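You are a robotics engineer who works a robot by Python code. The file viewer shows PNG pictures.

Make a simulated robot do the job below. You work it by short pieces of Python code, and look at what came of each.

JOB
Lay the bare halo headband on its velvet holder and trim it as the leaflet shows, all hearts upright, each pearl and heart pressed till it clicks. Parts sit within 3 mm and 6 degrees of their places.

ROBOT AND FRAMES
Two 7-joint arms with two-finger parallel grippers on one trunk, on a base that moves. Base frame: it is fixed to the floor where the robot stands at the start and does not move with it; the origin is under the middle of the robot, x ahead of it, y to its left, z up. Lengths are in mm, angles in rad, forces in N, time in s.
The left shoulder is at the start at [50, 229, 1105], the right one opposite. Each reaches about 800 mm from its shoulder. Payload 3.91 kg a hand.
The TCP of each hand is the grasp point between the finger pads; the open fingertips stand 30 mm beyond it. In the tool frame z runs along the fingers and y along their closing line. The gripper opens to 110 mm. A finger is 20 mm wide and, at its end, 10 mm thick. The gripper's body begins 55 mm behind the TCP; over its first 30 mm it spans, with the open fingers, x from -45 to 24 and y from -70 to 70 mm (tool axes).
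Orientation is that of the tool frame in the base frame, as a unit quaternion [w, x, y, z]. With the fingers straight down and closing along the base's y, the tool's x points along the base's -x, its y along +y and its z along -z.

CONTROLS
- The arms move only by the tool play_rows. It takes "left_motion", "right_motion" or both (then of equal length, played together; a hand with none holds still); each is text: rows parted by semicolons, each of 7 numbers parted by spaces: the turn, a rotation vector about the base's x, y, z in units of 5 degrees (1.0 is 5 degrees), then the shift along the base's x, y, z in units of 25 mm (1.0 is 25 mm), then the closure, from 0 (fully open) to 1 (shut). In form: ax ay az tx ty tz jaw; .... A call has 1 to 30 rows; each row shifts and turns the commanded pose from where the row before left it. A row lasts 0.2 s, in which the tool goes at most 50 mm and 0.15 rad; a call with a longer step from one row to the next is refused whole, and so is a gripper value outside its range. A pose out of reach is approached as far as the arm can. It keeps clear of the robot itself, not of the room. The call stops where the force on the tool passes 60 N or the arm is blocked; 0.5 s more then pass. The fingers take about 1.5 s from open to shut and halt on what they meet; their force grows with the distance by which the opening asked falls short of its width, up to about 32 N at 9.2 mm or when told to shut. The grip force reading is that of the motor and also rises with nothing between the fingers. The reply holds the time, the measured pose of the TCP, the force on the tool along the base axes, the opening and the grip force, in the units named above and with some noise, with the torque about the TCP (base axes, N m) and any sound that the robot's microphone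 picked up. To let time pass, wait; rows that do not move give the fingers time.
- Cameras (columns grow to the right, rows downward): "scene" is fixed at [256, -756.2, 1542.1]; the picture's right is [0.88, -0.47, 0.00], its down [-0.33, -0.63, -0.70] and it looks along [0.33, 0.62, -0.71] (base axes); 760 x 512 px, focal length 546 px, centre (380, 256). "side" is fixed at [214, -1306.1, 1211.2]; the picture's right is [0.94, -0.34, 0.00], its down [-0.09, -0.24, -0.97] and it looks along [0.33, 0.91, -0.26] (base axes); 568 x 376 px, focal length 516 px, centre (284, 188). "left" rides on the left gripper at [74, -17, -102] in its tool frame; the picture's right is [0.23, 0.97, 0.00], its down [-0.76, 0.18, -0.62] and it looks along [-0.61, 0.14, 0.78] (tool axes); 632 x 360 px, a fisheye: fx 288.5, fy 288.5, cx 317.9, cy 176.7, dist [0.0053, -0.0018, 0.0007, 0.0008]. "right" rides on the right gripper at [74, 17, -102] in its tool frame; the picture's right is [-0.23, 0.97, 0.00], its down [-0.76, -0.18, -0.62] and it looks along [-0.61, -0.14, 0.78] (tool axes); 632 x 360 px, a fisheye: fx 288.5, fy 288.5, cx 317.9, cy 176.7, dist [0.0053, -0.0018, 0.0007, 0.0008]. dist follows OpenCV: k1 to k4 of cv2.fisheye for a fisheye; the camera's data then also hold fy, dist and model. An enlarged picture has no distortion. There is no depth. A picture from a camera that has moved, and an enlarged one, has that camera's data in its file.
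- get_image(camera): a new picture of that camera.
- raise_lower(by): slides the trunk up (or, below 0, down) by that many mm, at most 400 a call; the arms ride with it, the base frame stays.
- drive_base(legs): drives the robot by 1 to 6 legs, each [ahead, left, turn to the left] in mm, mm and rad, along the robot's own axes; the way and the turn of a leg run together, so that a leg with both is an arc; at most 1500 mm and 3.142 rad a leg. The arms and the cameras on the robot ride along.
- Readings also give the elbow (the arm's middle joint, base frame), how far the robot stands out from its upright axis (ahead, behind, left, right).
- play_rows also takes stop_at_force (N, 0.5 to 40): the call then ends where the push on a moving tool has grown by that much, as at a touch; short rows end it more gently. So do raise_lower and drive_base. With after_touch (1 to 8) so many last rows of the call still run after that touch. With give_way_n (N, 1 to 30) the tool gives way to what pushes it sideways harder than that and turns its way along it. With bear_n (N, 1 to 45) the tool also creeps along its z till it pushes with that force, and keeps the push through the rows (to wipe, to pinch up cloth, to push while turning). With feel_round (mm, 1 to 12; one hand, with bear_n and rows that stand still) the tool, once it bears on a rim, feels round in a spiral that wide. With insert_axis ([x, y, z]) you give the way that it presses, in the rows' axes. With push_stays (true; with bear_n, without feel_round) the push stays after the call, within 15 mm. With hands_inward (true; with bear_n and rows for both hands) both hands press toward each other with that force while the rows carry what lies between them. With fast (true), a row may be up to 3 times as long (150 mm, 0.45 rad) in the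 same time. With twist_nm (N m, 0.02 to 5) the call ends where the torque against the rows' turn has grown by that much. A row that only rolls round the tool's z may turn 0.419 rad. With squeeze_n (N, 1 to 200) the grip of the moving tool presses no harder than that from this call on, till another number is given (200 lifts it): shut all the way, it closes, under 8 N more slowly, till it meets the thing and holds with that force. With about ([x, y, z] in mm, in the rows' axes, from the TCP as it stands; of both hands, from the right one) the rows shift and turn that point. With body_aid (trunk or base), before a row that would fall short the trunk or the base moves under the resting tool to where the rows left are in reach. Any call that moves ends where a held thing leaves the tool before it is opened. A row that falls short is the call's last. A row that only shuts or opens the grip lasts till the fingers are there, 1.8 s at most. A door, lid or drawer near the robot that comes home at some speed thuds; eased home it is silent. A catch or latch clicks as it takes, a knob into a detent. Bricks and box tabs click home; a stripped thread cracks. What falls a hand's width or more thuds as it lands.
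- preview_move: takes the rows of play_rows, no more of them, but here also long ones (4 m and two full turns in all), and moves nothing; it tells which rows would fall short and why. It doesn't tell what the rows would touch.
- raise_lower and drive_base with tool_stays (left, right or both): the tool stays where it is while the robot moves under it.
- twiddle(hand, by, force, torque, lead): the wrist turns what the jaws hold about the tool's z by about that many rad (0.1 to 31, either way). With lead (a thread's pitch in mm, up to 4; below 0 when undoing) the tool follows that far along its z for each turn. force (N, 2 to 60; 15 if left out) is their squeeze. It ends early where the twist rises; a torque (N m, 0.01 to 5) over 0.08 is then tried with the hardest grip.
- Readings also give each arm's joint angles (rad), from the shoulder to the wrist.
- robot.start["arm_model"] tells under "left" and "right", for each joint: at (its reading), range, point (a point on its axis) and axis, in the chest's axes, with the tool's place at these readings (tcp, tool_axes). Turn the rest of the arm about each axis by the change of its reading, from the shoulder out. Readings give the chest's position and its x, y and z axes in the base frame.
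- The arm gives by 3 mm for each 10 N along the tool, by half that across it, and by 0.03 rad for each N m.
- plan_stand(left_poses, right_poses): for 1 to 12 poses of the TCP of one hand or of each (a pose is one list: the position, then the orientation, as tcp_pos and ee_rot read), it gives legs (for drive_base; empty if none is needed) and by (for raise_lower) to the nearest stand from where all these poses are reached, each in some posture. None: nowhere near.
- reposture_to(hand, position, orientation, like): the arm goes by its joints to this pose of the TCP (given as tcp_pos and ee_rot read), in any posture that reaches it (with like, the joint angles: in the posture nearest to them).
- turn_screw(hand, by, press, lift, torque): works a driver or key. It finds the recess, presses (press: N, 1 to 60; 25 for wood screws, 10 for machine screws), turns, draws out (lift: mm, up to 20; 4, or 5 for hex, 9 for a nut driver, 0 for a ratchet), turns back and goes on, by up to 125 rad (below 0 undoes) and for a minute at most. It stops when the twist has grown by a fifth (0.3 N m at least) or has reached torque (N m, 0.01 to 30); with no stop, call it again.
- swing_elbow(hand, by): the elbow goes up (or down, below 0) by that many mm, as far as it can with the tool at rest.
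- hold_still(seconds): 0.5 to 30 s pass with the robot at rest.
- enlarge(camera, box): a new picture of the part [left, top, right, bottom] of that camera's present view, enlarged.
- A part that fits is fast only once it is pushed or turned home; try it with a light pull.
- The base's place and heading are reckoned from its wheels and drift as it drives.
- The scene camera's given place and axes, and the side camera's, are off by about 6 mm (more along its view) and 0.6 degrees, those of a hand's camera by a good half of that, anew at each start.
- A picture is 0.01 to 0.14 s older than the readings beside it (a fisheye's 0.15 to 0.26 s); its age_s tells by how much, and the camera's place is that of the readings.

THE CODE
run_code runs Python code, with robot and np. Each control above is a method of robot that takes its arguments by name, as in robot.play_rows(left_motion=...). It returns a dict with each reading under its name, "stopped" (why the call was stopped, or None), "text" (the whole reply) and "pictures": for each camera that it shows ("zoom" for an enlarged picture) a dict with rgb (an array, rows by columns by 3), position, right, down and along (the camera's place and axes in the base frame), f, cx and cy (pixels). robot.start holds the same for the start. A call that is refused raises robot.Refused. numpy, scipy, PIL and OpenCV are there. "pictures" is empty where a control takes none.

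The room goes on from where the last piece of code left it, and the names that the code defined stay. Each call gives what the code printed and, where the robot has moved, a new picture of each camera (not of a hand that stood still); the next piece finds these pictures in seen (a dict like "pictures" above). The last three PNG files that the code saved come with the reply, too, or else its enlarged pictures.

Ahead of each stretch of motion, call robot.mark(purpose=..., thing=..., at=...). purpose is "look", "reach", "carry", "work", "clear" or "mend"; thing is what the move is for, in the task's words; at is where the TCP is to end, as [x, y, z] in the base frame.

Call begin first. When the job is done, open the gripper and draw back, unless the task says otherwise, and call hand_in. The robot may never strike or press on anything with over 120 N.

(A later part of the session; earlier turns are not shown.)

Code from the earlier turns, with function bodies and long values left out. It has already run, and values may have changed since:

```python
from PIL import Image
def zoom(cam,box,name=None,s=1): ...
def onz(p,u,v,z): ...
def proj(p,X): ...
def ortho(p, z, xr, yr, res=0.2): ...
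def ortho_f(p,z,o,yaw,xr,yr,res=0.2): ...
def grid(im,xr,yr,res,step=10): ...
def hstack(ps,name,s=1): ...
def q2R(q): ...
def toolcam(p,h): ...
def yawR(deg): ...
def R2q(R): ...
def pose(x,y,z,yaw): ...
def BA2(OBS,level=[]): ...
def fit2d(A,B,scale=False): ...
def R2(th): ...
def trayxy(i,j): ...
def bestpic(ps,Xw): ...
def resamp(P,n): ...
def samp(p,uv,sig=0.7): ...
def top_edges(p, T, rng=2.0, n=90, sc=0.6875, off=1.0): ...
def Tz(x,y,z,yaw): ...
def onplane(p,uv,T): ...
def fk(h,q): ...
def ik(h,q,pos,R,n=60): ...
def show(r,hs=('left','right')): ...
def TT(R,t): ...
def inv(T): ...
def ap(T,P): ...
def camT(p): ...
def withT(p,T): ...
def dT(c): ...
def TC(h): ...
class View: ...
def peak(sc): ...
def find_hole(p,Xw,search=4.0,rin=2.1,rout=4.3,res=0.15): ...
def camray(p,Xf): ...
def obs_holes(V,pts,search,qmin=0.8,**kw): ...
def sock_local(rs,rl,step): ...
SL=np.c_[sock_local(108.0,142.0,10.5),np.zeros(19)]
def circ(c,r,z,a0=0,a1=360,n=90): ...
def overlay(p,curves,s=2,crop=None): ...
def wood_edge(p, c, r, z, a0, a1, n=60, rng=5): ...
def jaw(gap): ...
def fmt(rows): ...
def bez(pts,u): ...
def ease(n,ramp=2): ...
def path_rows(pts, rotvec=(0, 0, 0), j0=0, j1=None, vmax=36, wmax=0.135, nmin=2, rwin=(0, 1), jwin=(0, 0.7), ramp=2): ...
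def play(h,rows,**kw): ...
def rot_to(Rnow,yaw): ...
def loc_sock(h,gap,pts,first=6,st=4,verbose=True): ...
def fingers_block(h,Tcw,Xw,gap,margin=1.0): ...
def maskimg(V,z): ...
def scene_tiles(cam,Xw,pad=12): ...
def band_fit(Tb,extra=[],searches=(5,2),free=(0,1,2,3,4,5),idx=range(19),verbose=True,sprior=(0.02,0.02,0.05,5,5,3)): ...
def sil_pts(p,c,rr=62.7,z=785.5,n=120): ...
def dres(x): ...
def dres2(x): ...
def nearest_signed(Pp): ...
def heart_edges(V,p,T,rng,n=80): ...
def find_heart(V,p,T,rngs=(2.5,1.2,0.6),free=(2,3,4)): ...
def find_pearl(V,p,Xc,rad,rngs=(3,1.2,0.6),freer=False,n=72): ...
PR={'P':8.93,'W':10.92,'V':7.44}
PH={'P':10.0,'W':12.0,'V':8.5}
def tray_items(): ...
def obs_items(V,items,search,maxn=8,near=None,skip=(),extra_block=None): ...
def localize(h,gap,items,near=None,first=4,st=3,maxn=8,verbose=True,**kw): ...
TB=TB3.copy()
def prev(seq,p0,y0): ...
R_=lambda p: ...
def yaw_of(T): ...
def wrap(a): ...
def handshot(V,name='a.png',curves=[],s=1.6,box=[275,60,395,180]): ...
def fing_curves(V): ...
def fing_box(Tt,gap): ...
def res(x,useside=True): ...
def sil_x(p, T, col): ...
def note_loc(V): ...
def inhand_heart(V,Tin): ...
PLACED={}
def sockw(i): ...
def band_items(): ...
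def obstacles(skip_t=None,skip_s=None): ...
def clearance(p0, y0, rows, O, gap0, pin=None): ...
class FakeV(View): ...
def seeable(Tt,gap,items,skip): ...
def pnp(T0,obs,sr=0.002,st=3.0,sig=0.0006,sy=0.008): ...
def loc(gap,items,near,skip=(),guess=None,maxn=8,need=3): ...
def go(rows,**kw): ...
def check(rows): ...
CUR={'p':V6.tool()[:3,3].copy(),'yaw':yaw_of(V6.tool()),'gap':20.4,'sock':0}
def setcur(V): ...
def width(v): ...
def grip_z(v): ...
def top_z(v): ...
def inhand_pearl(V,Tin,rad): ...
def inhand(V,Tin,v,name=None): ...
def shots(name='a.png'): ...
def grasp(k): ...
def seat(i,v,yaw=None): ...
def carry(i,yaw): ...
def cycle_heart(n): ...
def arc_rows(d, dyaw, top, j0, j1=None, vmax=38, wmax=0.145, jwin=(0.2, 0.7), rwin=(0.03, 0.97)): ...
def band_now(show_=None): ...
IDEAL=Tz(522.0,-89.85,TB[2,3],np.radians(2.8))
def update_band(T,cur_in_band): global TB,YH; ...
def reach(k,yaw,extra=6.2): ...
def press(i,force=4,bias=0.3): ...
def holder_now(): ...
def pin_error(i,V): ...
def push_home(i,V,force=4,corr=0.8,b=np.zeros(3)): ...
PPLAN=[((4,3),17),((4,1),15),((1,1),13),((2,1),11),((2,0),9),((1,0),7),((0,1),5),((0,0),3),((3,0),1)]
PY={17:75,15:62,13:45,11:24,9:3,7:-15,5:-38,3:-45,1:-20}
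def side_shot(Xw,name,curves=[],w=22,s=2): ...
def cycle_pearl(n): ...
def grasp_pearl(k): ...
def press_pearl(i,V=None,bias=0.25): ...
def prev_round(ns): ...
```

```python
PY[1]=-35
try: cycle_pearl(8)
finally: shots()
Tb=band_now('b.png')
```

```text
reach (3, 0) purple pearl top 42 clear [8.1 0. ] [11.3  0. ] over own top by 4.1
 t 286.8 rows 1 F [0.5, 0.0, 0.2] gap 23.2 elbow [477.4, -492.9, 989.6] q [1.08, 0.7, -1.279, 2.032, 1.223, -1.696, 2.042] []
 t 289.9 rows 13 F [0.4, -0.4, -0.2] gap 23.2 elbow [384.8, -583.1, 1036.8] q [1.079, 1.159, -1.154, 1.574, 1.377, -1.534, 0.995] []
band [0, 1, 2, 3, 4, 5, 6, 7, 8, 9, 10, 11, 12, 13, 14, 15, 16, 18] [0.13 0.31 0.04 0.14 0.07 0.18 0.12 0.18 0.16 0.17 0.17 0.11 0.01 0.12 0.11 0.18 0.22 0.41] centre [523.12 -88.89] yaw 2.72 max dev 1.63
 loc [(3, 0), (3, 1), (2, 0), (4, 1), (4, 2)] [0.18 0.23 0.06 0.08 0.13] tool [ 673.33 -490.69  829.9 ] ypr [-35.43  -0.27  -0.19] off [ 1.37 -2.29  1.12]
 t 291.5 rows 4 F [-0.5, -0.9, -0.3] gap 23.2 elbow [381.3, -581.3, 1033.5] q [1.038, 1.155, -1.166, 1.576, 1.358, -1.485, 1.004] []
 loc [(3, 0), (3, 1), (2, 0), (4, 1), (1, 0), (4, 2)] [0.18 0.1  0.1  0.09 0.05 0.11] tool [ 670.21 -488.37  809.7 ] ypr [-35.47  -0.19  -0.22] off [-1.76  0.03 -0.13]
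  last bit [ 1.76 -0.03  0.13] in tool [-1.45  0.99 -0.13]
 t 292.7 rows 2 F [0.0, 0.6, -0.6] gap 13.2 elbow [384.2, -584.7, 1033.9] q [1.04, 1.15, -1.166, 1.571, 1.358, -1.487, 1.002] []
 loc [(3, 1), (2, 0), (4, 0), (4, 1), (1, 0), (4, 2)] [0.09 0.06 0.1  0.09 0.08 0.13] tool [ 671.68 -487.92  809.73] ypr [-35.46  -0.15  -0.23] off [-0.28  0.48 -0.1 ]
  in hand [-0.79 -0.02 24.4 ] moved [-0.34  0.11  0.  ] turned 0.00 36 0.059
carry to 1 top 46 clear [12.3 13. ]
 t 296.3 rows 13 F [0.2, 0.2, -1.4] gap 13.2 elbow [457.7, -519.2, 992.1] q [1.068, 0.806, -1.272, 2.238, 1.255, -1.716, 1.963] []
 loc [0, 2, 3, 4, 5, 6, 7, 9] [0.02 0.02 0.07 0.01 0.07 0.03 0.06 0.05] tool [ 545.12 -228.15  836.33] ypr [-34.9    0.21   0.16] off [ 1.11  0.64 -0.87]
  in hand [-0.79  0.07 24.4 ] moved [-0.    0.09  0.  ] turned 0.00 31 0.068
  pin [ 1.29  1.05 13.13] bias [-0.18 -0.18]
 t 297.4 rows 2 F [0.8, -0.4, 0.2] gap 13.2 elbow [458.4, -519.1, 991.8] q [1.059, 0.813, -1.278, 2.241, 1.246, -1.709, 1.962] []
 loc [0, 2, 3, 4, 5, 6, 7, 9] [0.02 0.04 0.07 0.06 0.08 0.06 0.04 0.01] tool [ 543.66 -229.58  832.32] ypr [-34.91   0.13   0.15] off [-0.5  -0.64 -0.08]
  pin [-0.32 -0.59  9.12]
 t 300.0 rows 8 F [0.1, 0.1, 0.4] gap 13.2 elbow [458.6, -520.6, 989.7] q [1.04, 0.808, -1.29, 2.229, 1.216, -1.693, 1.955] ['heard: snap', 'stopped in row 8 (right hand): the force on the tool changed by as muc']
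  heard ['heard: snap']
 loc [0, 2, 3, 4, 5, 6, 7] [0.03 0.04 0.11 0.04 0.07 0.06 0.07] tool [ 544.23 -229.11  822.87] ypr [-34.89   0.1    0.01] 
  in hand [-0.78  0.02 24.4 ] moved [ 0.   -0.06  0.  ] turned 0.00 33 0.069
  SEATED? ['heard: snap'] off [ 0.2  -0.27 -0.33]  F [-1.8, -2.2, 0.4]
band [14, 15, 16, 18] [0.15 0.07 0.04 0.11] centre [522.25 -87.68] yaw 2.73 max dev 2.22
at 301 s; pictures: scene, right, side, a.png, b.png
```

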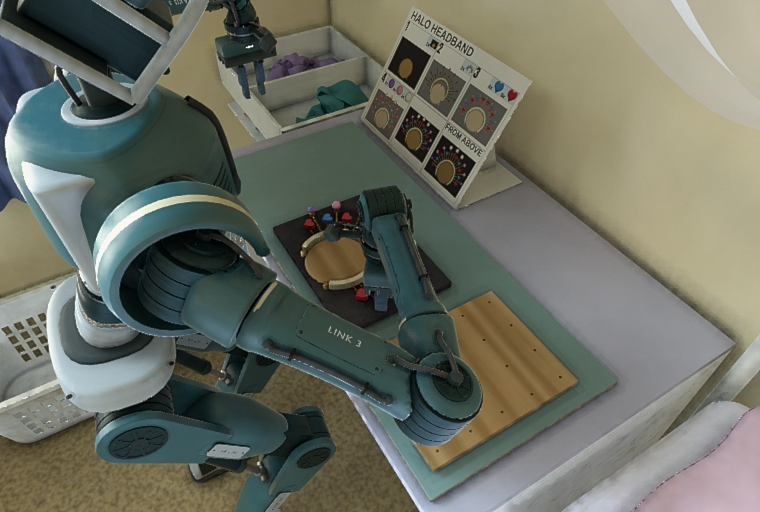

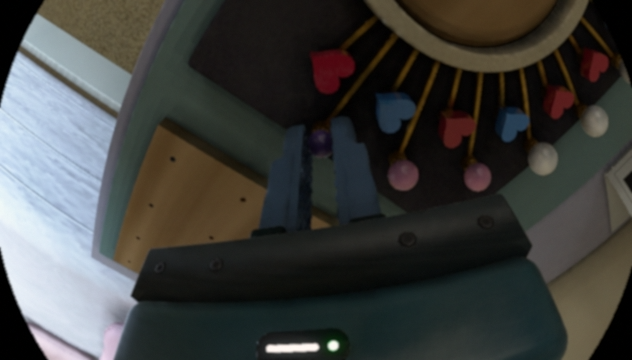

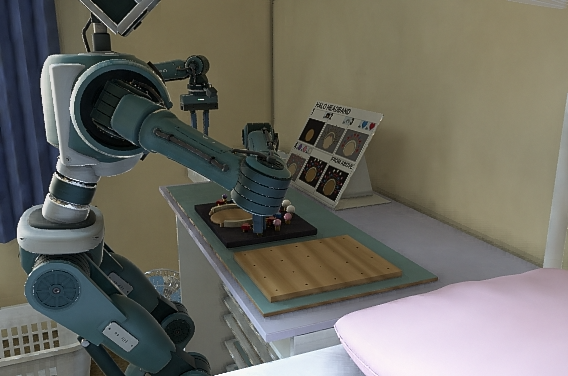

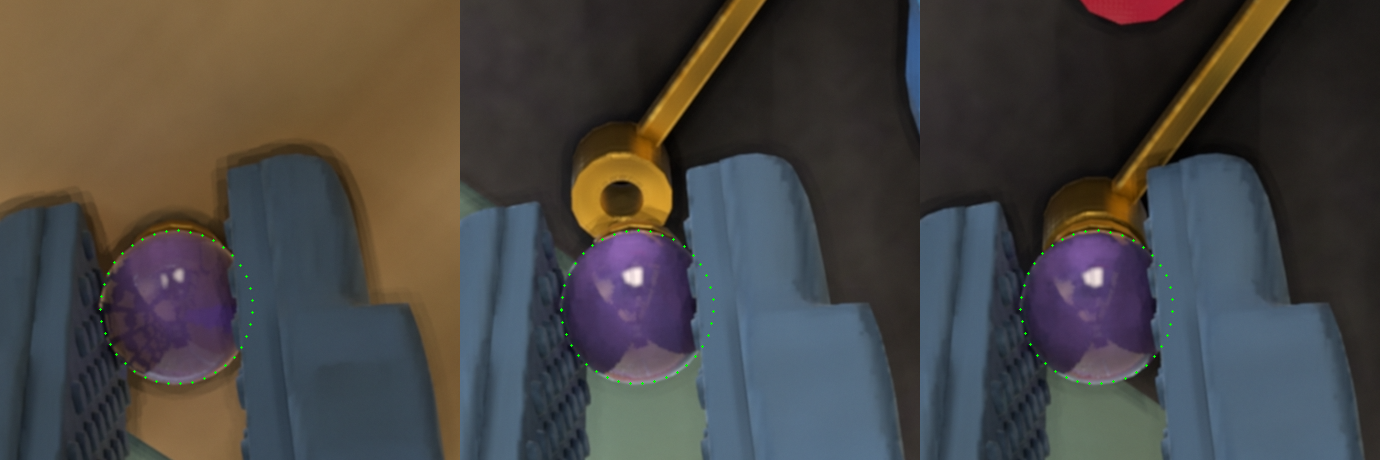

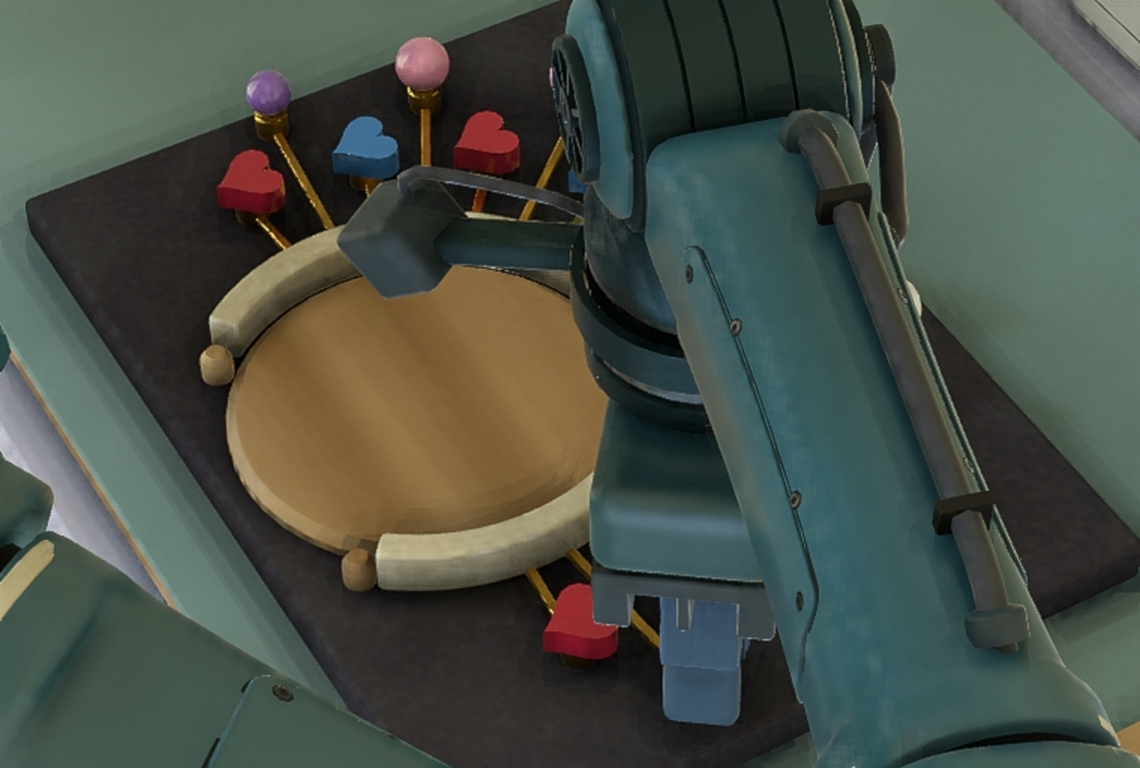

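```python
robot.mark(purpose='work',thing='centre the headband on its holder',at=(CUR['p']+[-0.8,-1.5,0]).round(1).tolist())
r=go(np.array([[0,0,0,-0.4/25,-0.75/25,0,1]]*2)); r=robot.hold_still(seconds=0.6); print(r['right_ft_force'])
Tb=band_now('b.png'); holder_now();
```

```text
t 301.3 rows 2 F [-0.4, 0.5, -0.7] gap 13.2 elbow [455.1, -519.2, 989.0] q [1.038, 0.813, -1.29, 2.232, 1.216, -1.693, 1.953] []
[-0.5, -0.3, -1.5]
band [14, 15, 16, 18] [0.13 0.04 0.06 0.1 ] centre [521.79 -89.11] yaw 2.67 max dev 0.88
holder shift [('pegL', [-0.04, -0.02], 0.97), ('pegR', [-0.14, -0.12], 0.94), ('rim', [-0.01, 0.01], 1.0)]
at 302 s; pictures: scene, side, b.png
```

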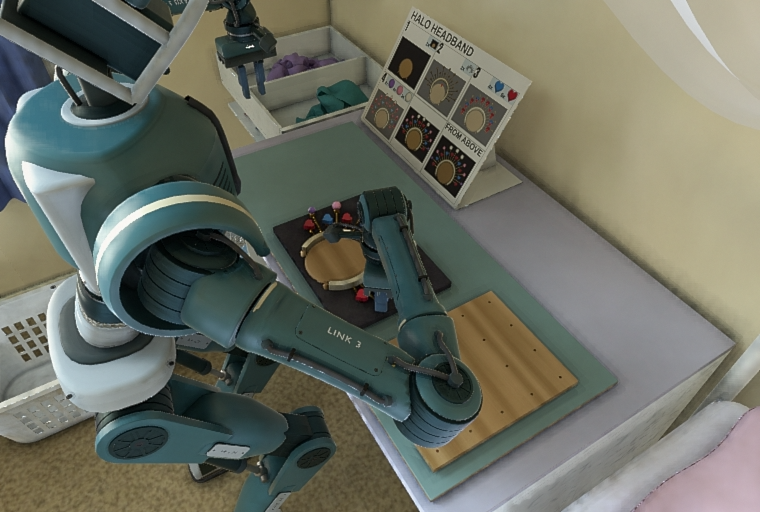

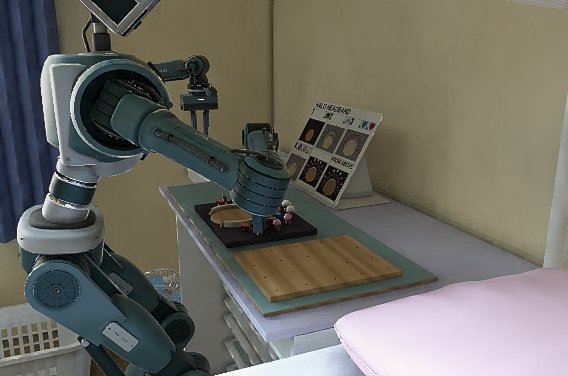

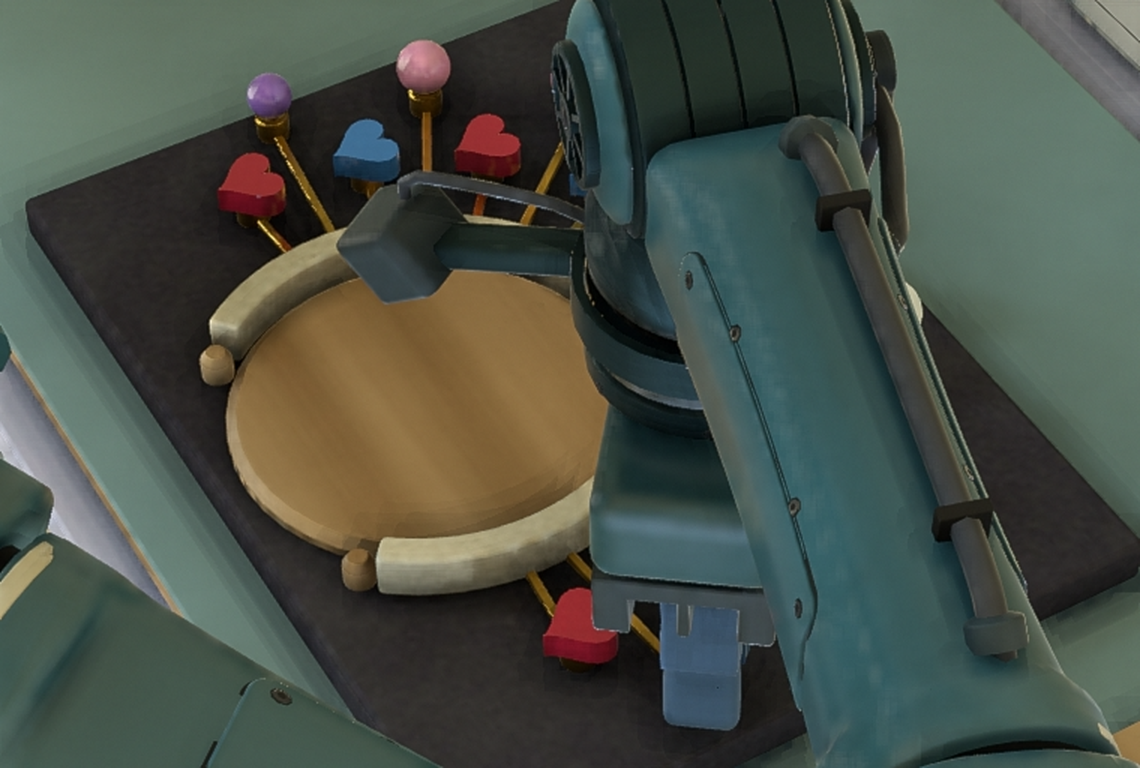

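```python
end=np.array([590,-430,970.]); d=end-CUR['p']; g0=13.2+7.3
rr=np.vstack([[0,0,0,0,0,5/25,jaw(g0)],[0,0,0,0,0,10/25,jaw(g0)],path_rows([[0,0,90],[d[0]*.4,d[1]*.4,d[2]-15],d-[0,0,15]],j0=jaw(g0),j1=0,jwin=(0.25,0.8),vmax=36)])
ll=np.zeros_like(rr); ll[:,6]=np.linspace(jaw(24),0,len(rr))
check(rr)
robot.mark(purpose='clear',thing='purple pearl and finished headband',at=end.tolist())
r=go(np.array([[0,0,0,0,0,0,jaw(g0)]])); assert r['right_finger_gap']>g0-2
r=robot.play_rows(right_motion=fmt(rr),left_motion=fmt(ll)); show(r); print([l for l in r['text'].split('\n') if l.startswith('heard')])
r=robot.hold_still(seconds=1.0); print(r['left_finger_gap'],r['right_finger_gap'])
Tb=band_now('a.png'); holder_now()
if Tb is not None: update_band(Tb,False)
p=scene_tiles('scene',ap(TB,SL),16)
Image.fromarray(ortho_f(p,799.4,IDEAL[:2,3],np.radians(2.8),(-80,165),(-165,165),0.28)).save('b.png')
for i in range(0,19,2):
    T,n,me=find_heart(None,p,Tz(*sockw(i)[:2],799.4,np.radians(2.8)),rngs=(2,1.2,.6)); print(i,PLACED[i][1],'yaw vs holder %.1f'%(np.degrees(np.arctan2(T[1,0],T[0,0]))-2.8),'off',(T[:2,3]-ap(IDEAL,SL[i])[:2]),n)
for i in range(1,19,2):
    c=PLACED[i][1]; Xc=sockw(i)+[0,0,PH[c]]; Xf,n,me,rad=find_pearl(None,p,Xc,PR[c],rngs=(2,1.2,.6),freer=True); print(i,c,'dia %.1f'%(2*rad),'off',onz(p,*proj(p,Xf)[0],Xc[2])[:2]-ap(IDEAL,SL[i])[:2],n)
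zoom('side',[200,185,305,245],'c.png',2);
```

```text
t 302.4 rows 1 F [0.0, -0.1, 0.0] gap 20.5 elbow [455.1, -519.2, 989.0] q [1.038, 0.813, -1.29, 2.232, 1.216, -1.693, 1.953] []
t 305.2 stopped None
  left [518.0, 320.0, 963.1] [0.002, 0.731, -0.683, 0.0] F [0.6, -0.2, 0.6] T [0.0, -0.01, -0.04] gap 110.0 grip 0.1 q [1.391, 1.635, -1.203, 2.187, -1.449, 1.717, -0.941]
  right [584.6, -434.4, 974.4] [-0.001, 0.299, 0.954, 0.002] F [0.4, 0.0, -0.2] T [-0.04, 0.01, 0.01] gap 110.0 grip 0.1 q [1.278, 1.321, -1.016, 2.023, 1.628, -1.841, 1.297]
[]
110.0 110.0
band [0, 1, 2, 3, 4, 5, 6, 7, 8, 9, 10, 11, 12, 13, 14, 15, 16, 18] [0.14 0.09 0.06 0.14 0.09 0.16 0.18 0.2  0.14 0.18 0.2  0.09 0.04 0.11 0.08 0.17 0.29 0.4 ] centre [522.19 -89.37] yaw 2.80 max dev 0.52
holder shift [('pegL', [-0.03, -0.03], 0.97), ('pegR', [-0.13, -0.12], 0.94), ('rim', [0.02, 0.02], 1.0)]
0 R yaw vs holder 1.2 off [0.11 0.46] 52
2 B yaw vs holder 0.4 off [0.2  0.42] 53
4 R yaw vs holder -0.3 off [0.23 0.38] 50
6 B yaw vs holder -0.7 off [0.26 0.34] 51
8 R yaw vs holder 0.6 off [0.22 0.28] 54
10 R yaw vs holder 0.1 off [0.27 0.25] 53
12 B yaw vs holder -0.2 off [0.16 0.42] 53
14 R yaw vs holder 0.1 off [0.07 0.53] 56
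16 B yaw vs holder -0.1 off [0.05 0.69] 64
18 R yaw vs holder 0.1 off [-0.    0.85] 54
1 V dia 14.9 off [0.23 0.55] 69
3 P dia 17.9 off [0.34 0.43] 58
5 P dia 18.0 off [0.38 0.39] 63
7 W dia 22.0 off [0.38 0.36] 69
9 W dia 22.0 off [0.36 0.4 ] 62
11 W dia 21.9 off [0.32 0.49] 68
13 P dia 17.9 off [0.25 0.61] 61
15 P dia 17.9 off [0.16 0.63] 62
17 V dia 15.1 off [0.14 0.89] 46
at 306 s; pictures: scene, right, left, side, a.png, b.png, c.png
```

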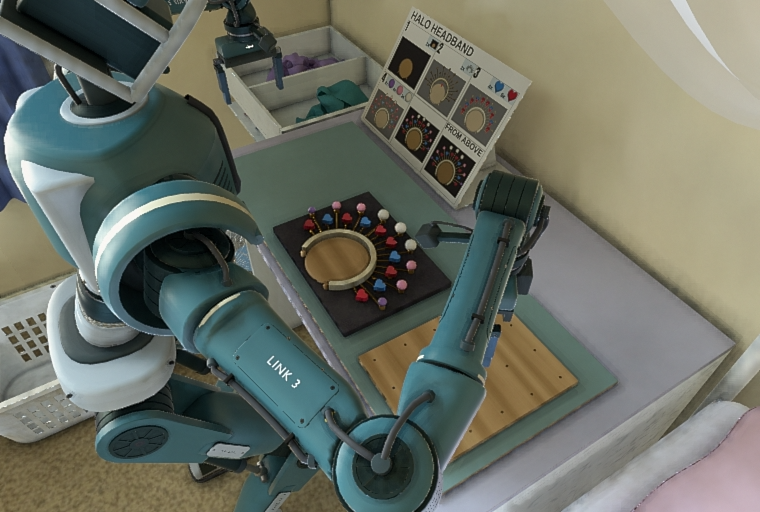

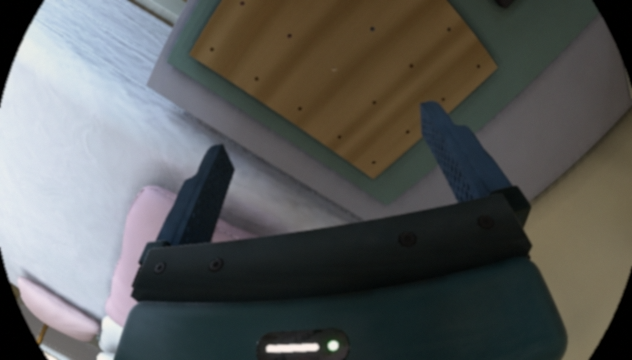

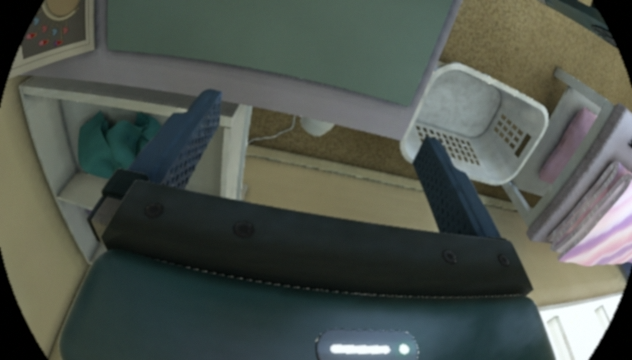

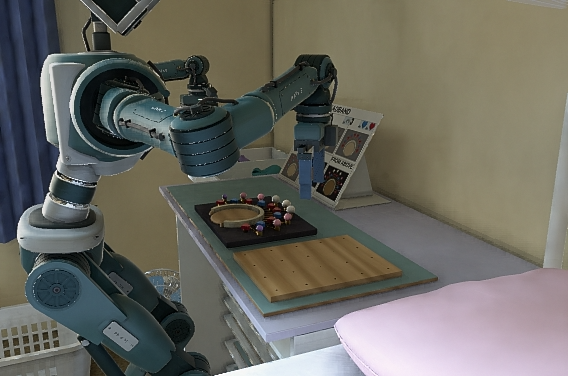

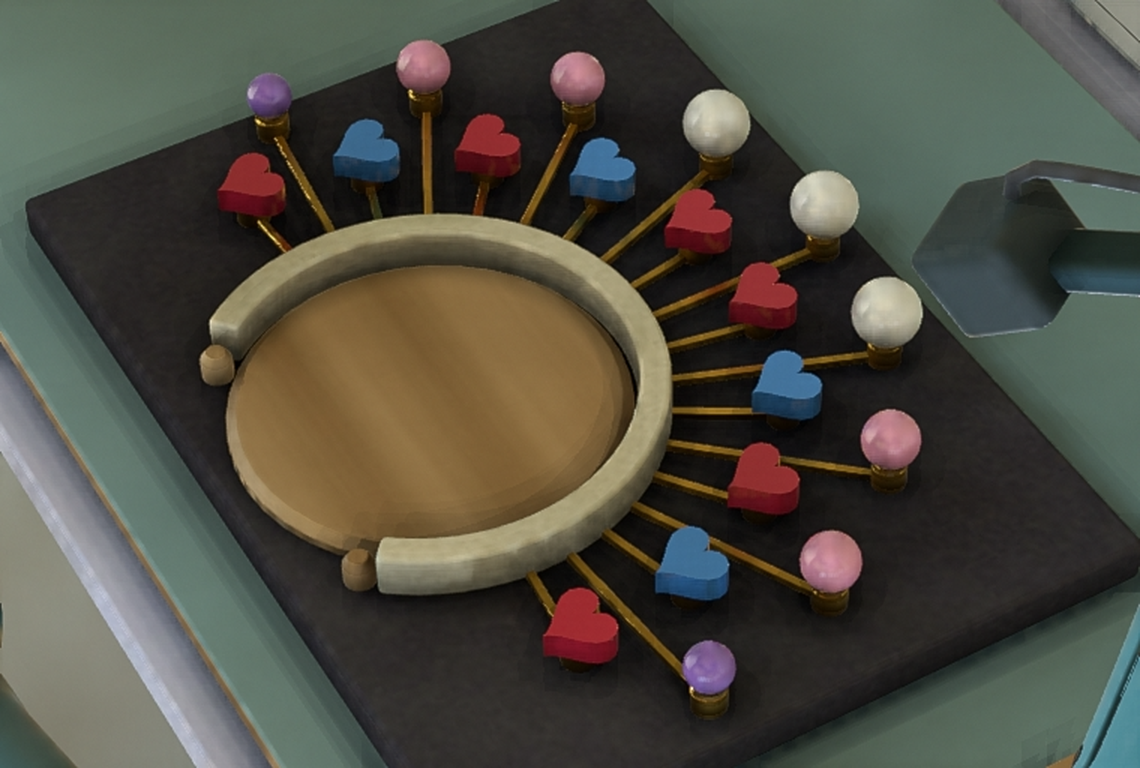

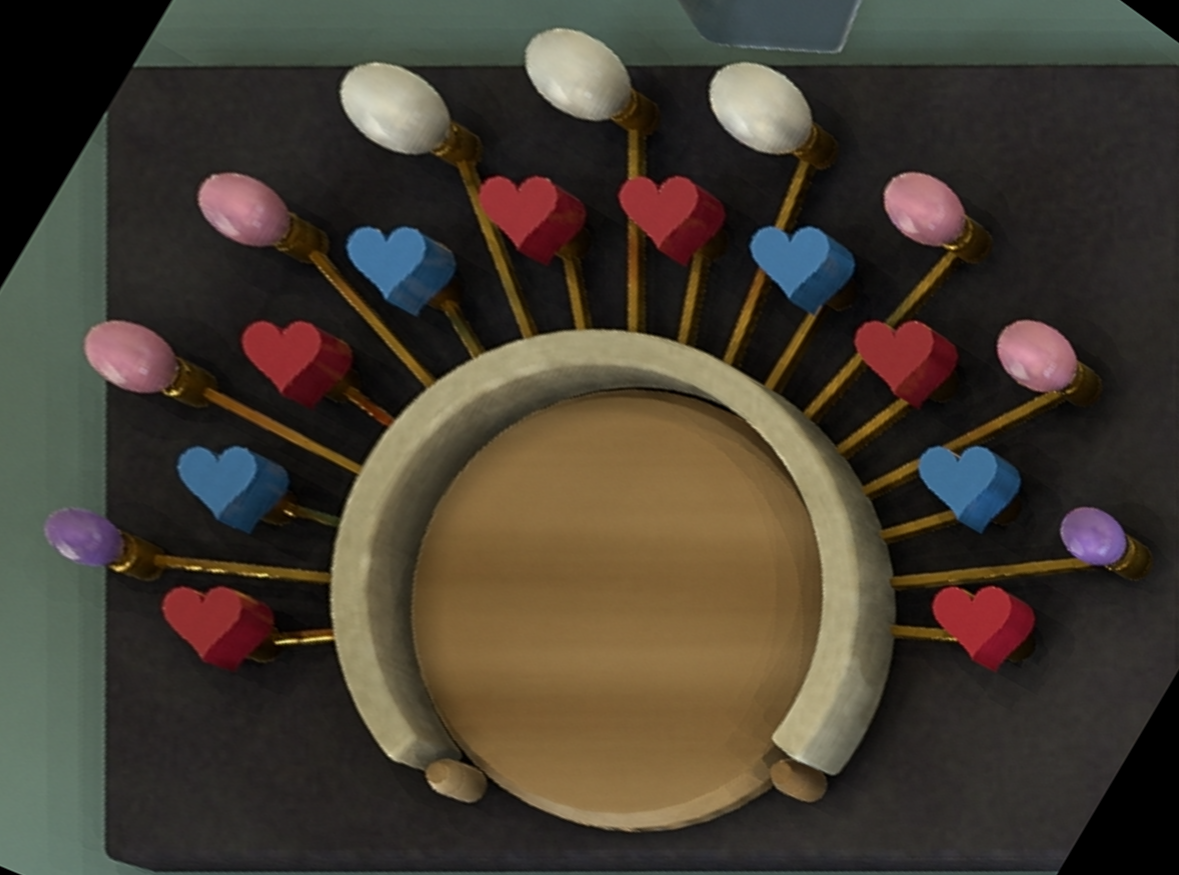

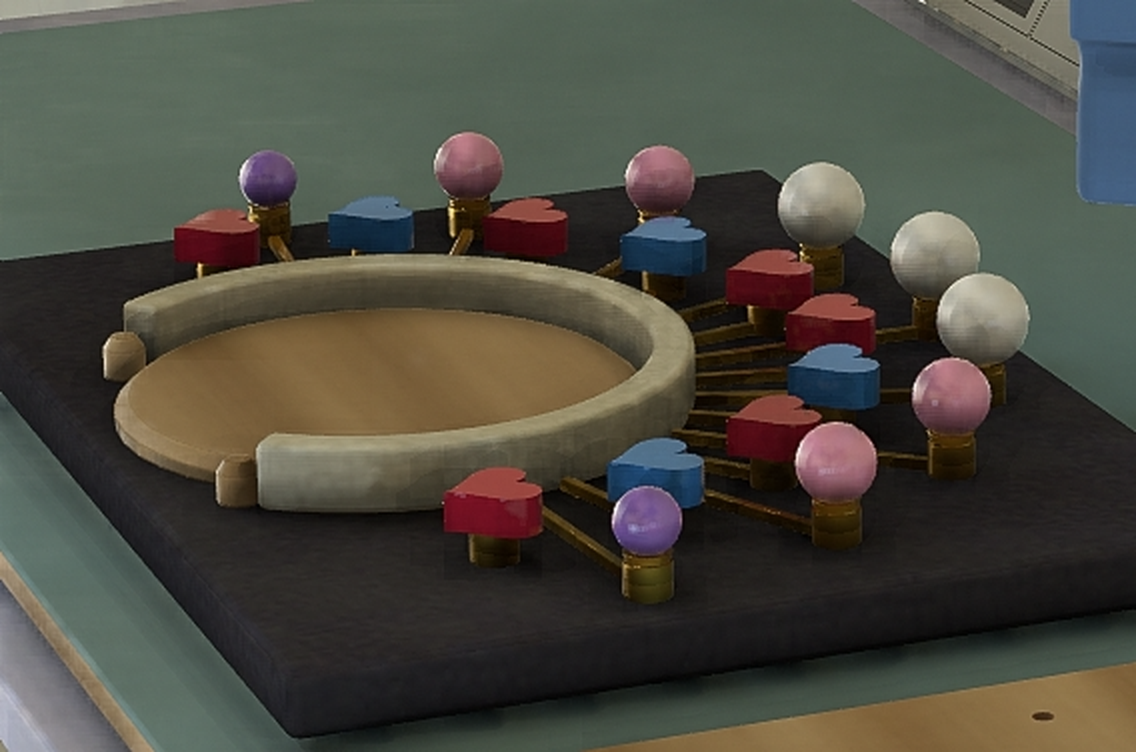

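Request:
hand_in()

```text
Handed in.
```

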